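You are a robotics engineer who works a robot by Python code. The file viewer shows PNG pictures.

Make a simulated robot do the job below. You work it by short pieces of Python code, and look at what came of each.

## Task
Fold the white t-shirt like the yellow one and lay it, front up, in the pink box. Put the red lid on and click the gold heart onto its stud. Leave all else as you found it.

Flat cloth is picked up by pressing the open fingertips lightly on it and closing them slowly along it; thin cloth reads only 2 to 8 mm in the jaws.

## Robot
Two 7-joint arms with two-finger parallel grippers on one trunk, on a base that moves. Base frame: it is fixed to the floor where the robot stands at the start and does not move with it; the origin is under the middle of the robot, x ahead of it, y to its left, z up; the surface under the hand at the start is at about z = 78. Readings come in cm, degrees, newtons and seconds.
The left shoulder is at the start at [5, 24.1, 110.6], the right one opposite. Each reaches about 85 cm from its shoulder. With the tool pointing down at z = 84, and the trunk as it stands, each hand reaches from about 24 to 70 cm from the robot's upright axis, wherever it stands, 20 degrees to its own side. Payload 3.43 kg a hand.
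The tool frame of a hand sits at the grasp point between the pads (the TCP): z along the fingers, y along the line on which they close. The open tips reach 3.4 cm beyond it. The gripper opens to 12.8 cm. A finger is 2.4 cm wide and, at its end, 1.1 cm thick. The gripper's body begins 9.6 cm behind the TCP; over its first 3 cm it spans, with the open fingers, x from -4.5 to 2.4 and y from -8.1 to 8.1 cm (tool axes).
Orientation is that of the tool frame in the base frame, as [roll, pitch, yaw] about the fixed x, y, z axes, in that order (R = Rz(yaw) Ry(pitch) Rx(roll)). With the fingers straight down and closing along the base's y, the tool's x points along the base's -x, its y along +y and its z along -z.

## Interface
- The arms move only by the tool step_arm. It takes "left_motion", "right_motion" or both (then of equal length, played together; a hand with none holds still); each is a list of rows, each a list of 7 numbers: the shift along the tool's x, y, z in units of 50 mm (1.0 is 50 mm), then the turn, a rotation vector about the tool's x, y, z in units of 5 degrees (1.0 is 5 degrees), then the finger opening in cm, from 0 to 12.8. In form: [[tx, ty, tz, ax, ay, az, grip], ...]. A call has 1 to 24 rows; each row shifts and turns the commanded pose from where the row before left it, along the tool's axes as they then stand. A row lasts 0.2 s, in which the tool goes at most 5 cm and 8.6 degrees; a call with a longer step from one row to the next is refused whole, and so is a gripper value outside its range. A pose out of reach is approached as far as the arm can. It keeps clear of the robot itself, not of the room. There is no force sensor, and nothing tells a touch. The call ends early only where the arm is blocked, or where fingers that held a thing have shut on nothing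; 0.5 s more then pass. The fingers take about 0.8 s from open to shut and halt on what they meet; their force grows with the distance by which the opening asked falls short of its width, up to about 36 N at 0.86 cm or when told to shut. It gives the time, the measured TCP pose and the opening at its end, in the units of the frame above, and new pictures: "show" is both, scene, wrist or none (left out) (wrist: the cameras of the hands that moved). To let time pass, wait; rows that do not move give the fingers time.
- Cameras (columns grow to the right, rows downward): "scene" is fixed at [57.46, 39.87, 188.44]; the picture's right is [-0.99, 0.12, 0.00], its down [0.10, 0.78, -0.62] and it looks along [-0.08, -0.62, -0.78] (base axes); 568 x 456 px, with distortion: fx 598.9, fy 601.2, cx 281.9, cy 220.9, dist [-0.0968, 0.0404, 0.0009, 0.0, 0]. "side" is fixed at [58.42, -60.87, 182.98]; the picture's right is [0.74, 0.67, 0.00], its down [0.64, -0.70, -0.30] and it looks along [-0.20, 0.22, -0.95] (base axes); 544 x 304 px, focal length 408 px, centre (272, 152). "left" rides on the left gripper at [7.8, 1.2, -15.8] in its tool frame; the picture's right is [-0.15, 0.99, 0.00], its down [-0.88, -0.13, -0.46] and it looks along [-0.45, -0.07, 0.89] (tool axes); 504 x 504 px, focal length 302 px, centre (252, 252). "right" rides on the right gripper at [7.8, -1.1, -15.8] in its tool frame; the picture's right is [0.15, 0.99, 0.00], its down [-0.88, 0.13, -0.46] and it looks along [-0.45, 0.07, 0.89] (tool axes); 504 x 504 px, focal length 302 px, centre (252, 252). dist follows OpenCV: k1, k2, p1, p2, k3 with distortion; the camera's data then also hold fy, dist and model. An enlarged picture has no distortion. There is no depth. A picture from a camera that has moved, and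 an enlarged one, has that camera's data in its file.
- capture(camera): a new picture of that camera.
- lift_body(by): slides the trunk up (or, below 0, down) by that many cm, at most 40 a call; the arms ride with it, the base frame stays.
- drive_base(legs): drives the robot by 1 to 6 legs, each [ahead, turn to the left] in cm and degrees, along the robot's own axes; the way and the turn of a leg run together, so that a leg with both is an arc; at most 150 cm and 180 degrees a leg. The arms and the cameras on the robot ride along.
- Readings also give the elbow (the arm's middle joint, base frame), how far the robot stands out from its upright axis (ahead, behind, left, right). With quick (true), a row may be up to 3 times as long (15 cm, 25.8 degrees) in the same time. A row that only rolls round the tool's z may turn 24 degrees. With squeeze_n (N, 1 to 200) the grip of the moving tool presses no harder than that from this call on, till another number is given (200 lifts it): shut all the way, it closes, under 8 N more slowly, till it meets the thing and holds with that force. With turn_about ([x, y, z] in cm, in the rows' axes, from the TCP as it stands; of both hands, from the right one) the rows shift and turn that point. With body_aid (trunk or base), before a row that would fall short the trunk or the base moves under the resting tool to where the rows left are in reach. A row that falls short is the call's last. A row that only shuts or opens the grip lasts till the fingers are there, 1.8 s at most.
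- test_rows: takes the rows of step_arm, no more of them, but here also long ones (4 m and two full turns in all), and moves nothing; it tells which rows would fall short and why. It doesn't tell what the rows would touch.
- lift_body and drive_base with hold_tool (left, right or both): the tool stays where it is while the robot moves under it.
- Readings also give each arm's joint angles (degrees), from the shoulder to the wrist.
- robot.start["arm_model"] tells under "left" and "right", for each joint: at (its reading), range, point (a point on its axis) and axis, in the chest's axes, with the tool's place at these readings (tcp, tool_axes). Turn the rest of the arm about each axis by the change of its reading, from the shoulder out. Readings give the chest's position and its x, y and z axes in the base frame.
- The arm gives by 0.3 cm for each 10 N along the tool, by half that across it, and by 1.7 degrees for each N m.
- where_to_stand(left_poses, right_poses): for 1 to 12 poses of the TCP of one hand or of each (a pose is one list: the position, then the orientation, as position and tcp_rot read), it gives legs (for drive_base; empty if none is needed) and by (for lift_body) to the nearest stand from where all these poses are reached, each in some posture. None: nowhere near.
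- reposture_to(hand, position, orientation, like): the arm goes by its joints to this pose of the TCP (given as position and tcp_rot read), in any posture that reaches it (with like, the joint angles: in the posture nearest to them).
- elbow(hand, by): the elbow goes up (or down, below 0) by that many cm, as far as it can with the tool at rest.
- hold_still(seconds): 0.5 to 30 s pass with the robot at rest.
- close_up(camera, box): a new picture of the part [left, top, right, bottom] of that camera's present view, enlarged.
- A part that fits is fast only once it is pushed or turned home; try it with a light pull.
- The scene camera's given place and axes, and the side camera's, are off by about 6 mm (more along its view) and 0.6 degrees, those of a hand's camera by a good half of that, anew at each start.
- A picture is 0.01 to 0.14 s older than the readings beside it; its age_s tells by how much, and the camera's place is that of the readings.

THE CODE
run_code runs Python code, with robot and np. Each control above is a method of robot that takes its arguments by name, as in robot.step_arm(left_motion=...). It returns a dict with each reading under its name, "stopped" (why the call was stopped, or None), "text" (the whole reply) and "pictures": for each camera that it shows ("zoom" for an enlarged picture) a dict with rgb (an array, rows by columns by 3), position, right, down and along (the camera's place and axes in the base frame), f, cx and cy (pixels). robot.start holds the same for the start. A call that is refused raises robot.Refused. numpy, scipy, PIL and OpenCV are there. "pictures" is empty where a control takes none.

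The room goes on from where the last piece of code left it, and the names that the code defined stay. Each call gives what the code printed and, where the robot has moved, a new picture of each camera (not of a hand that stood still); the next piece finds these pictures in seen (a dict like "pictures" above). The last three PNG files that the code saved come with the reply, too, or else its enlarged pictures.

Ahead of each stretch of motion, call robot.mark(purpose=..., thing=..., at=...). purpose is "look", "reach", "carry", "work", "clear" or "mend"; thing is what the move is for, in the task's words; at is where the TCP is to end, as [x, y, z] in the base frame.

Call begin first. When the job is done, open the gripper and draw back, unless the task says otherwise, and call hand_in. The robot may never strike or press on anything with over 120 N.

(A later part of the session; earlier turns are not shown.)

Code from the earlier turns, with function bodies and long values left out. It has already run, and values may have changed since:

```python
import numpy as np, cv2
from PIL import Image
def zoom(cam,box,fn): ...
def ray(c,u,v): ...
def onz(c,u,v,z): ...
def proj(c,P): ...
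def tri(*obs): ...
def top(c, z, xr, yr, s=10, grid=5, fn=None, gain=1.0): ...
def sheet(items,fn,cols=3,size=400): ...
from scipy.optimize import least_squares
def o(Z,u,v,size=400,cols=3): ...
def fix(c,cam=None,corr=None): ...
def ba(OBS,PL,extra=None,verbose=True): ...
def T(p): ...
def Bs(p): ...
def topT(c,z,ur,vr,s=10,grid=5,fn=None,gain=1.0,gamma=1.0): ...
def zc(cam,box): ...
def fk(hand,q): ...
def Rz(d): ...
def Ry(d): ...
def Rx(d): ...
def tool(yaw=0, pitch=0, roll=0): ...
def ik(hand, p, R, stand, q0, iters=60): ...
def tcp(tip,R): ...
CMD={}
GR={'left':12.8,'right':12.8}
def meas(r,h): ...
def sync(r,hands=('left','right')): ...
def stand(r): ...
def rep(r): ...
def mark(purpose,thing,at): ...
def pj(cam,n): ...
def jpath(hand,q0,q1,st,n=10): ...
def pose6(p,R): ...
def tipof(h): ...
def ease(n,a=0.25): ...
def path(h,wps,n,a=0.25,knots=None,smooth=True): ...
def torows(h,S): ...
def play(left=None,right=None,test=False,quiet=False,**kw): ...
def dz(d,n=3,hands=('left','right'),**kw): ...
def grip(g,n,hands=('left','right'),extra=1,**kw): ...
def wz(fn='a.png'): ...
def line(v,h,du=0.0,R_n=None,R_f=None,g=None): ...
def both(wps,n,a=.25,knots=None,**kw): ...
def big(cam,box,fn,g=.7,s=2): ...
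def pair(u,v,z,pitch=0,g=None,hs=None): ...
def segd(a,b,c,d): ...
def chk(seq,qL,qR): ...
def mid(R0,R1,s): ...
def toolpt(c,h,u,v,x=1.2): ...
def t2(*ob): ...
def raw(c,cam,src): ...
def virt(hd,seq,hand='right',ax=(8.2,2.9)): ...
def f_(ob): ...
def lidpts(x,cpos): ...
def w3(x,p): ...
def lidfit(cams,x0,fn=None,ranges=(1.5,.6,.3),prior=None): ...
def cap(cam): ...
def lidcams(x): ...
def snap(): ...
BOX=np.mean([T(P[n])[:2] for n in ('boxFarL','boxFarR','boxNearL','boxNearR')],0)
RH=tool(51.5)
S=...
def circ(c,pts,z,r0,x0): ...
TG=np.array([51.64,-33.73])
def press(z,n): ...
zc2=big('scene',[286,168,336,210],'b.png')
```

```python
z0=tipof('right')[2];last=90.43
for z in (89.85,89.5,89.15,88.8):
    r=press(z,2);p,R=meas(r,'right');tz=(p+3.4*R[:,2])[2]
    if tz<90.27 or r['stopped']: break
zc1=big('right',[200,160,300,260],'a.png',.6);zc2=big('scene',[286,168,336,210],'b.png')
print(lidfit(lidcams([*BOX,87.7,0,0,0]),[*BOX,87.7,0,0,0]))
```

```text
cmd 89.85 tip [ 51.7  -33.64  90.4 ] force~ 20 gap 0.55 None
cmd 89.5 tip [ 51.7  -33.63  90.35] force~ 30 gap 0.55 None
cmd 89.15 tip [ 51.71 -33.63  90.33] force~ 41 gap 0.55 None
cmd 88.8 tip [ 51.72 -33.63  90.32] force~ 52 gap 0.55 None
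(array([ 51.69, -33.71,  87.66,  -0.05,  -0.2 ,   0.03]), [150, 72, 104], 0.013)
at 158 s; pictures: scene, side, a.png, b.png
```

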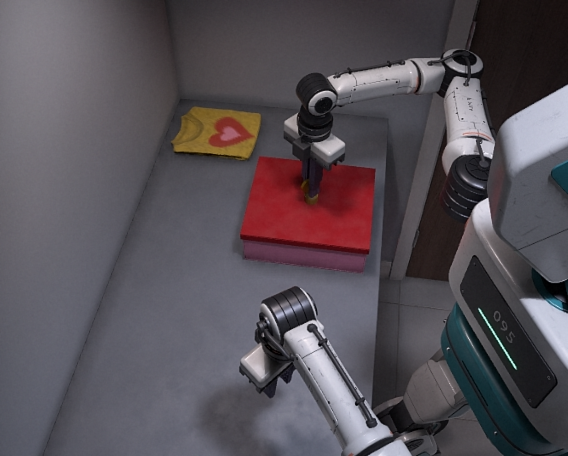

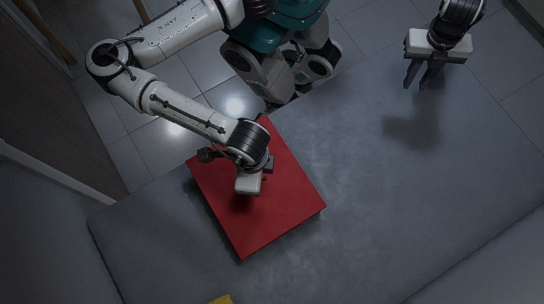

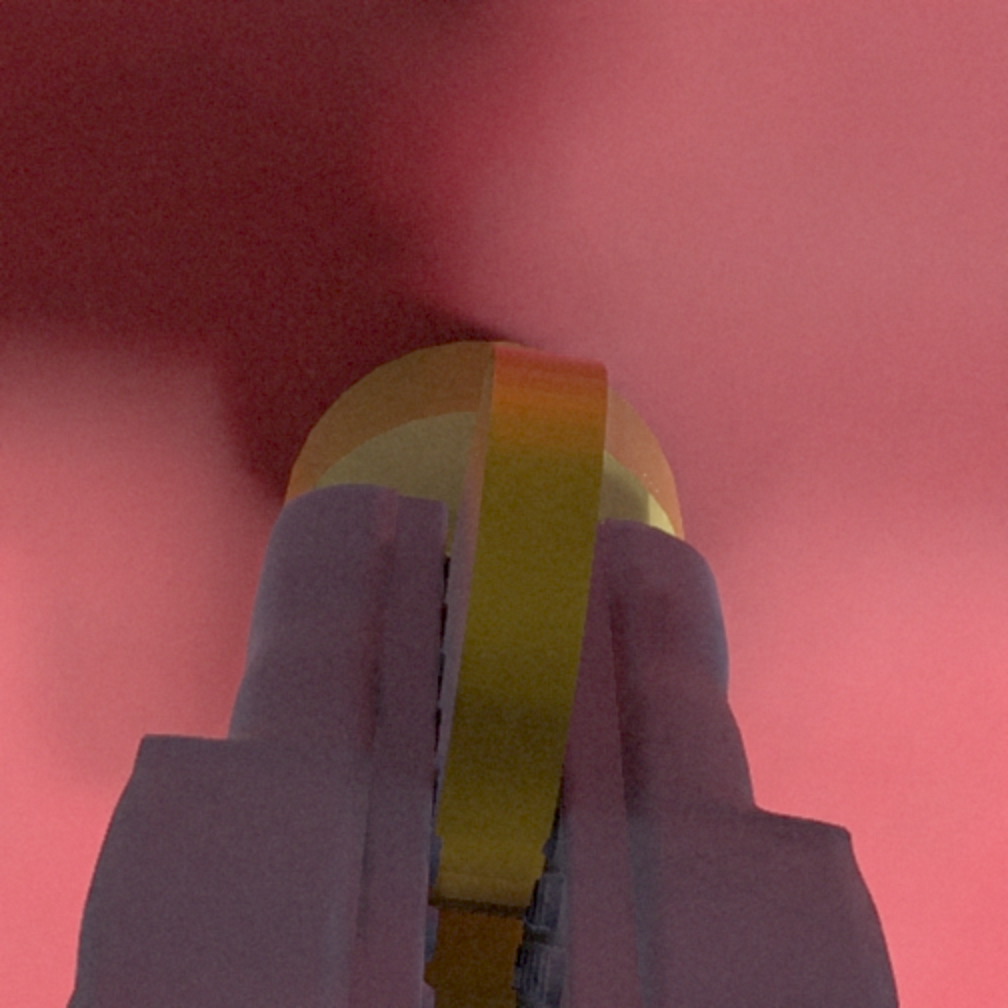

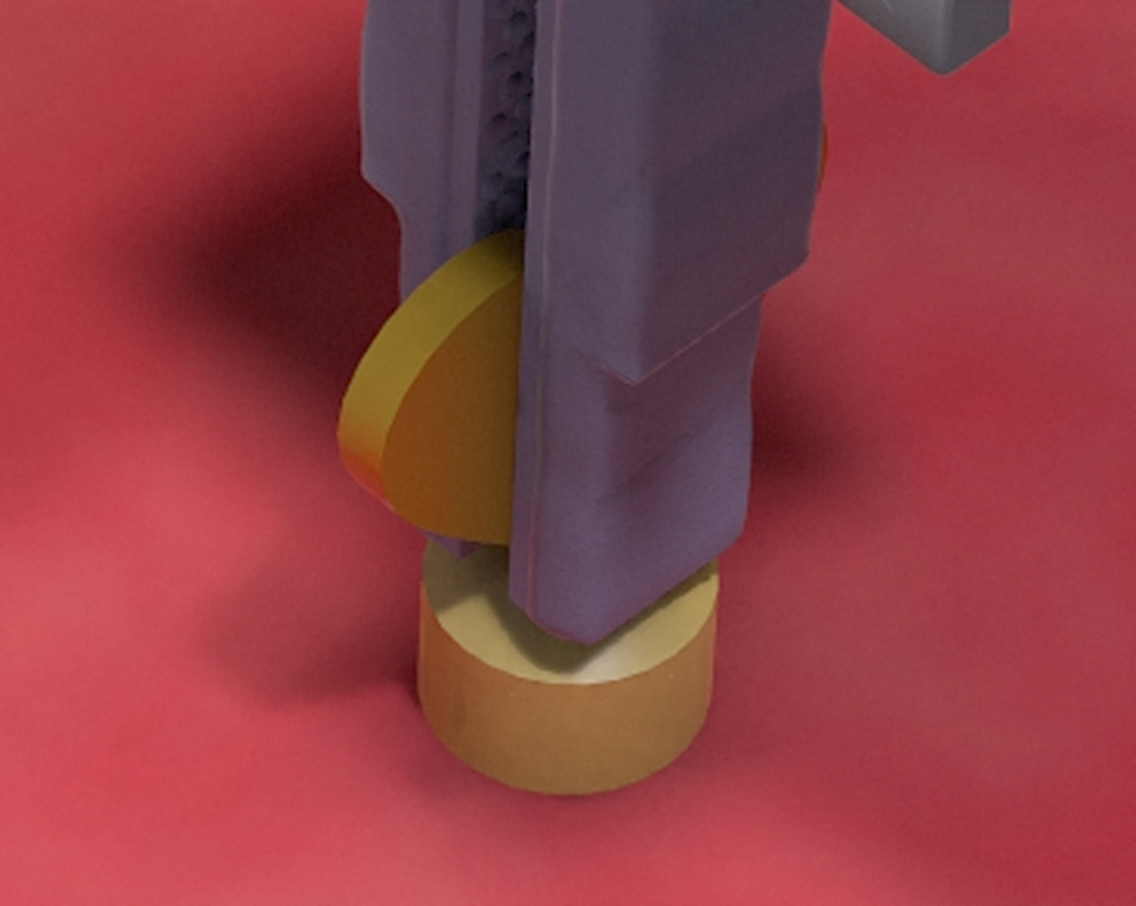

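```python
xa=lidfit(lidcams([*BOX,87.7,0,0,0]),[*BOX,87.7,0,0,0])[0];e0=zc('scene',[232,222,282,262])
r=press(90.66,6)
xb=lidfit(lidcams([*BOX,87.8,0,0,0]),[*BOX,87.8,0,0,0])[0];print(xa,xb);e1=zc('scene',[232,222,282,262])
zc2=big('scene',[286,168,336,210],'b.png');Image.fromarray(np.hstack([e0['rgb'],e1['rgb']])).save('a.png')
```

```text
cmd 90.66 tip [ 51.7  -33.66  90.53] force~ -3 gap 0.55 None
[ 51.69 -33.72  87.66  -0.05  -0.2    0.03] [ 51.67 -33.74  87.9   -0.2   -0.04   0.04]
at 160 s; pictures: scene, side, b.png, a.png
```

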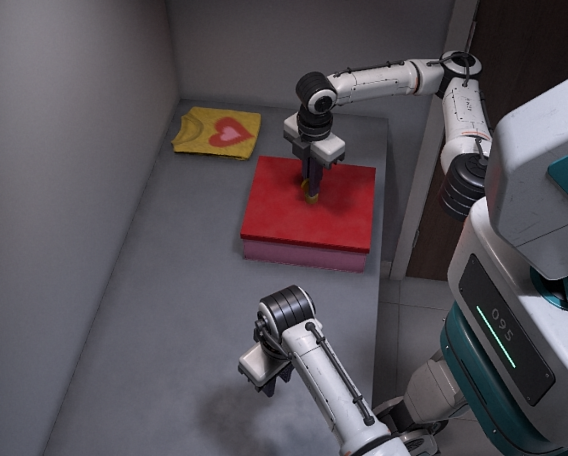

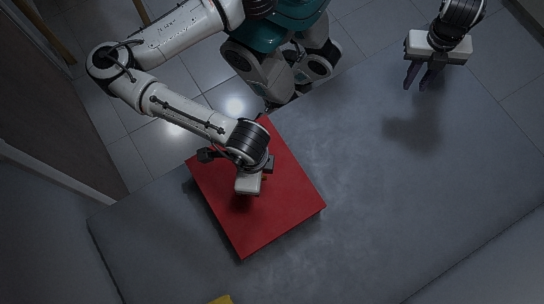

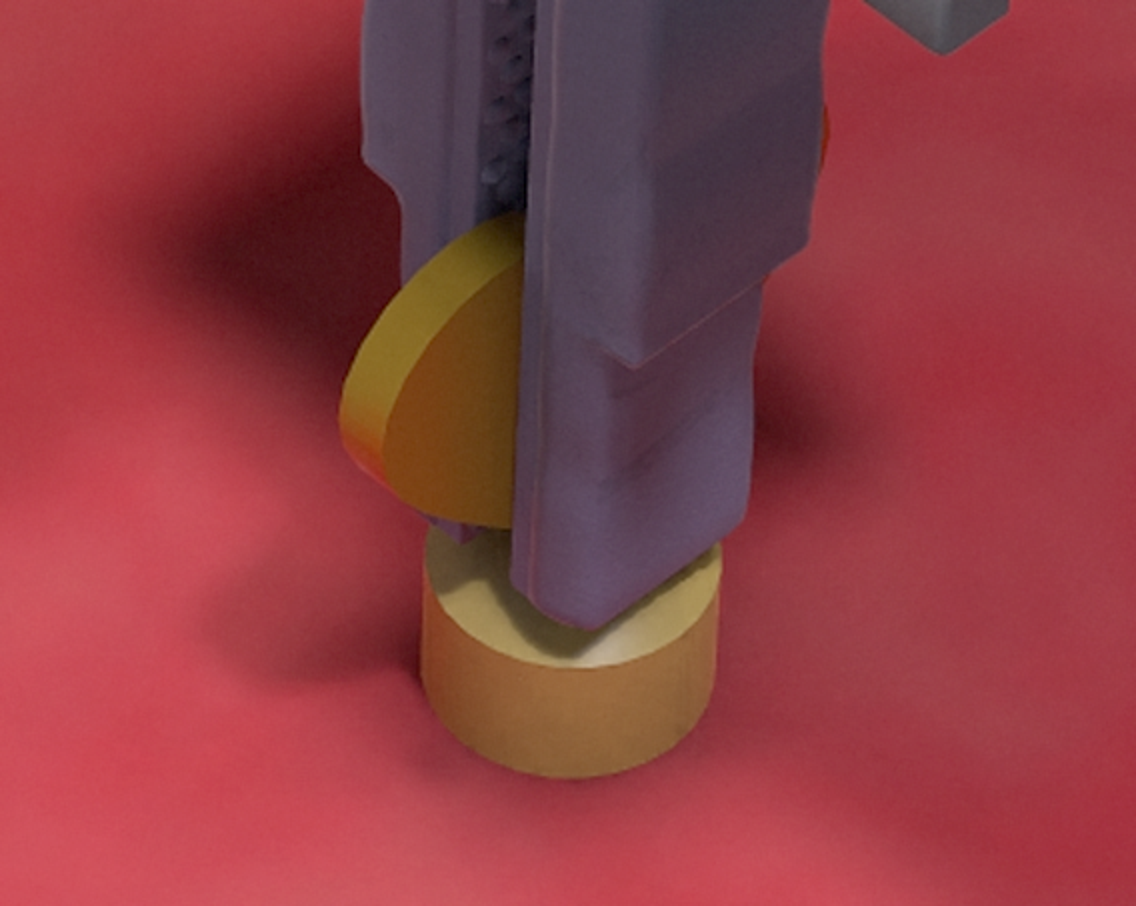

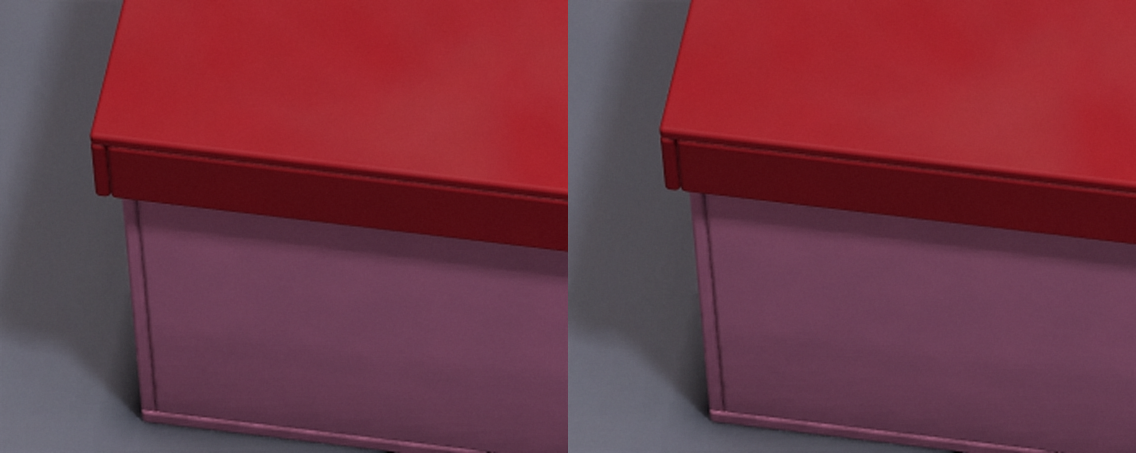

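```python
r=press(90.0,3)
mark('clear','gold heart',tcp((49,-45,104),RH))
t0=tipof('right')
S=[(t0+[0,0,.3],RH,0.0),(t0+[0,0,.4],RH,2.0),(t0+[0,0,.5],RH,3.5)]
keep=(CMD['right'],GR['right']);CMD['right']=(tcp(S[-1][0],RH),RH);GR['right']=3.5
S+=path('right',[(t0+[0,0,7],RH,6),((50.8,-37,101.5),RH,10),((49,-45,104),RH,12.8)],14,a=.25)
CMD['right'],GR['right']=keep
L=path('left',[(tipof('left'),None,12.8)],len(S),a=0)
play(L,S,test=True)
```

```text
cmd 90.0 tip [ 51.73 -33.67  90.31] force~ 12 gap 0.55 None
every row is in reach
at 160 s; pictures: scene, side
```

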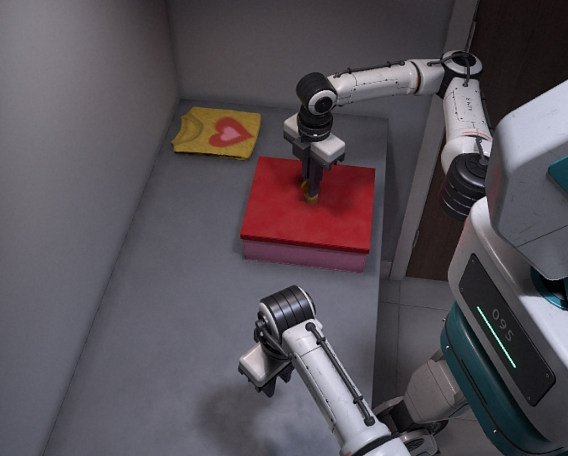

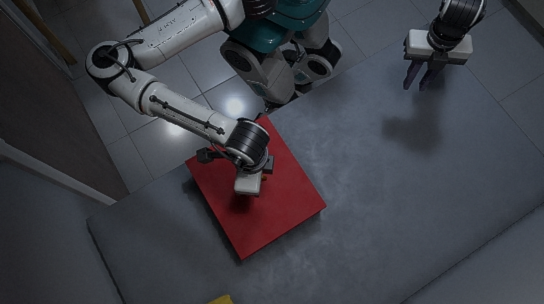

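```python
L=[(tipof('left'),CMD['left'][1],GR['left'] if i<3 else 12.8) for i in range(len(S))]
r=play(L,S)
print(lidfit(lidcams([*BOX,87.7,0,0,0]),[*BOX,87.7,0,0,0]))
big('scene',[160,90,400,285],'a.png',.85);big('scene',[286,168,336,210],'b.png')
```

```text
t 164.1 stopped None stand [  8.2   2.9  28.  115.6]
  left tip [52.42 11.72 92.06] gap 12.79 dev [0.01 0.   0.01] [0. 0. 0.] q [94.0, -6.0, -88.8, 75.2, 92.1, -86.3, 15.2] elb [ 31.  36. 118.]
  right tip [ 48.99 -44.93 103.87] gap 12.75 dev [-0.    0.06 -0.13] [ 0.2  0.1 -0.3] q [67.0, 132.3, -56.8, 102.7, 108.9, -101.5, -46.5] elb [ 20. -46. 124.]
(array([ 51.7 , -33.84,  87.58,  -0.09,  -0.03,   0.03]), [160, 79, 113], 0.018)
at 164 s; pictures: scene, right, left, side, a.png, b.png
```

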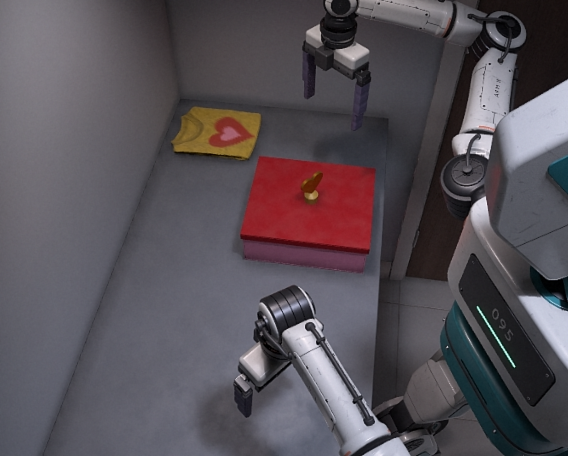

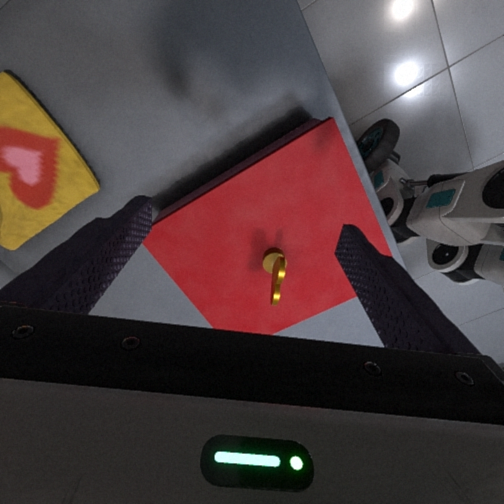

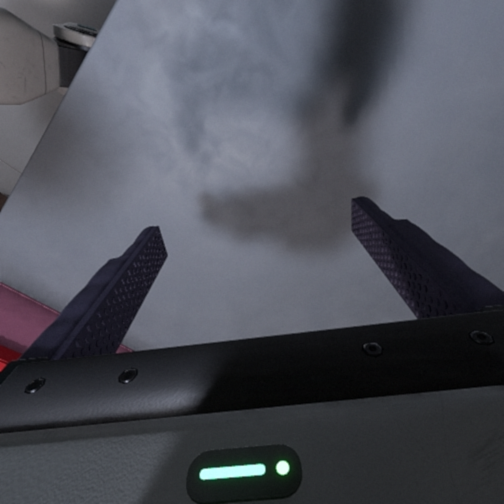

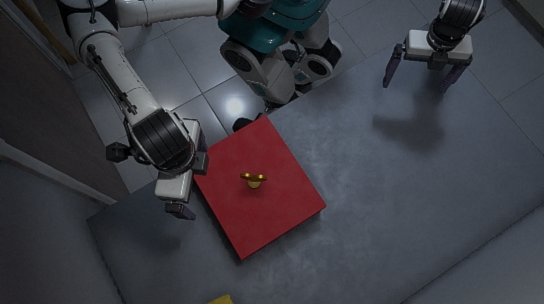

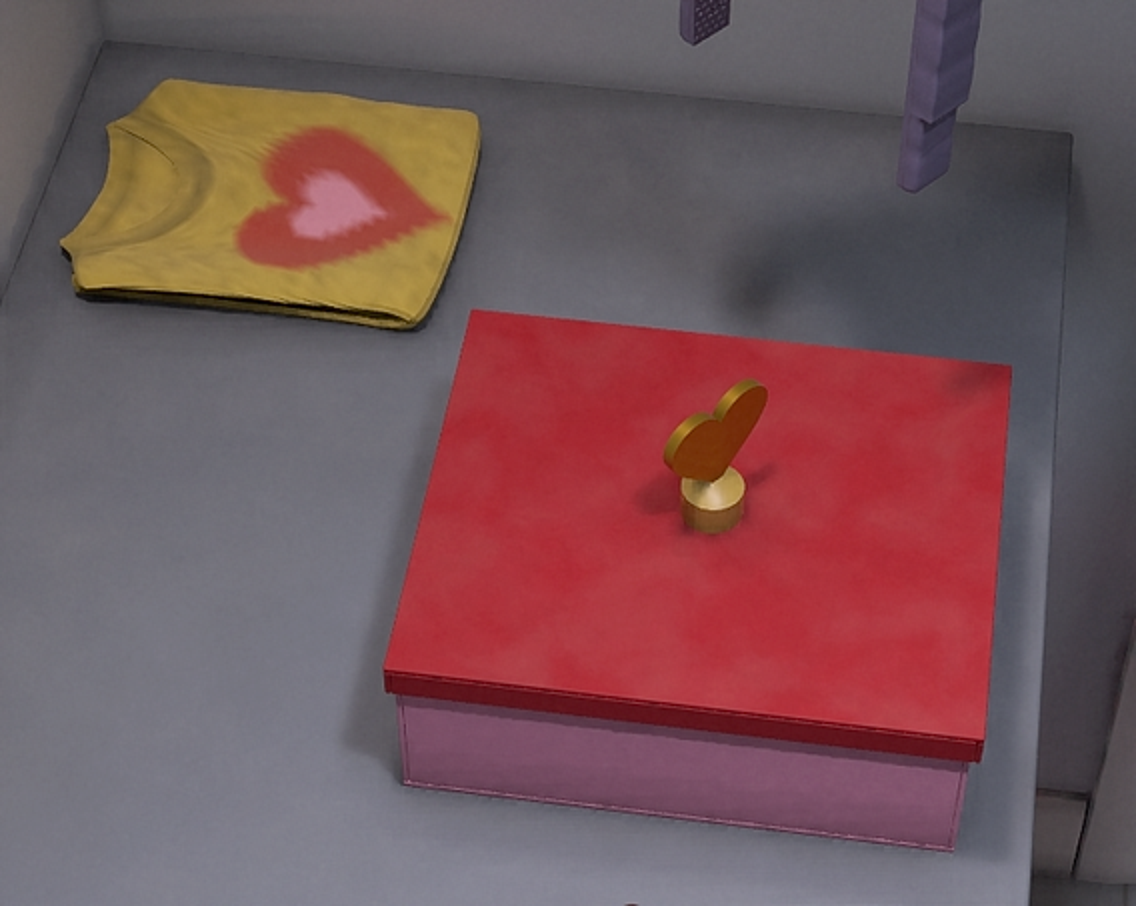

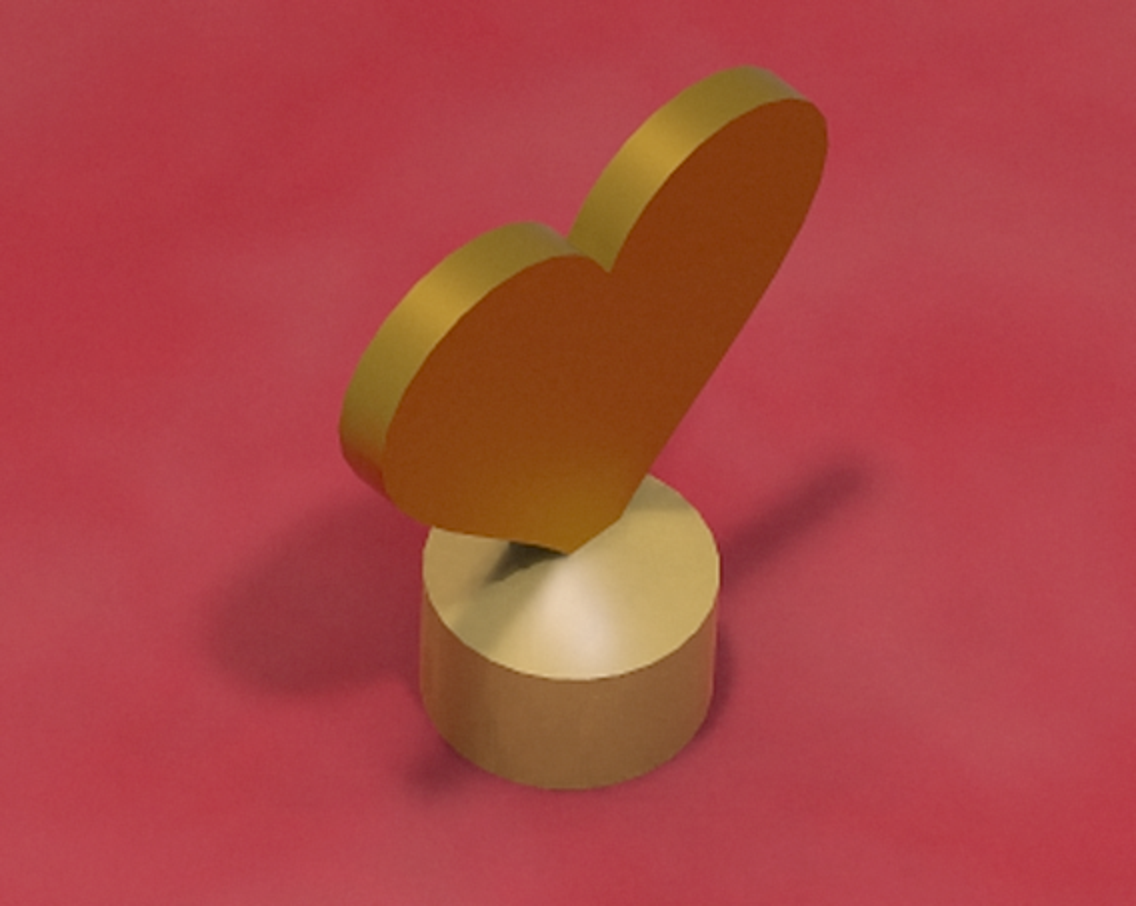

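Request:
hand_in()

```text
Handed in.
```

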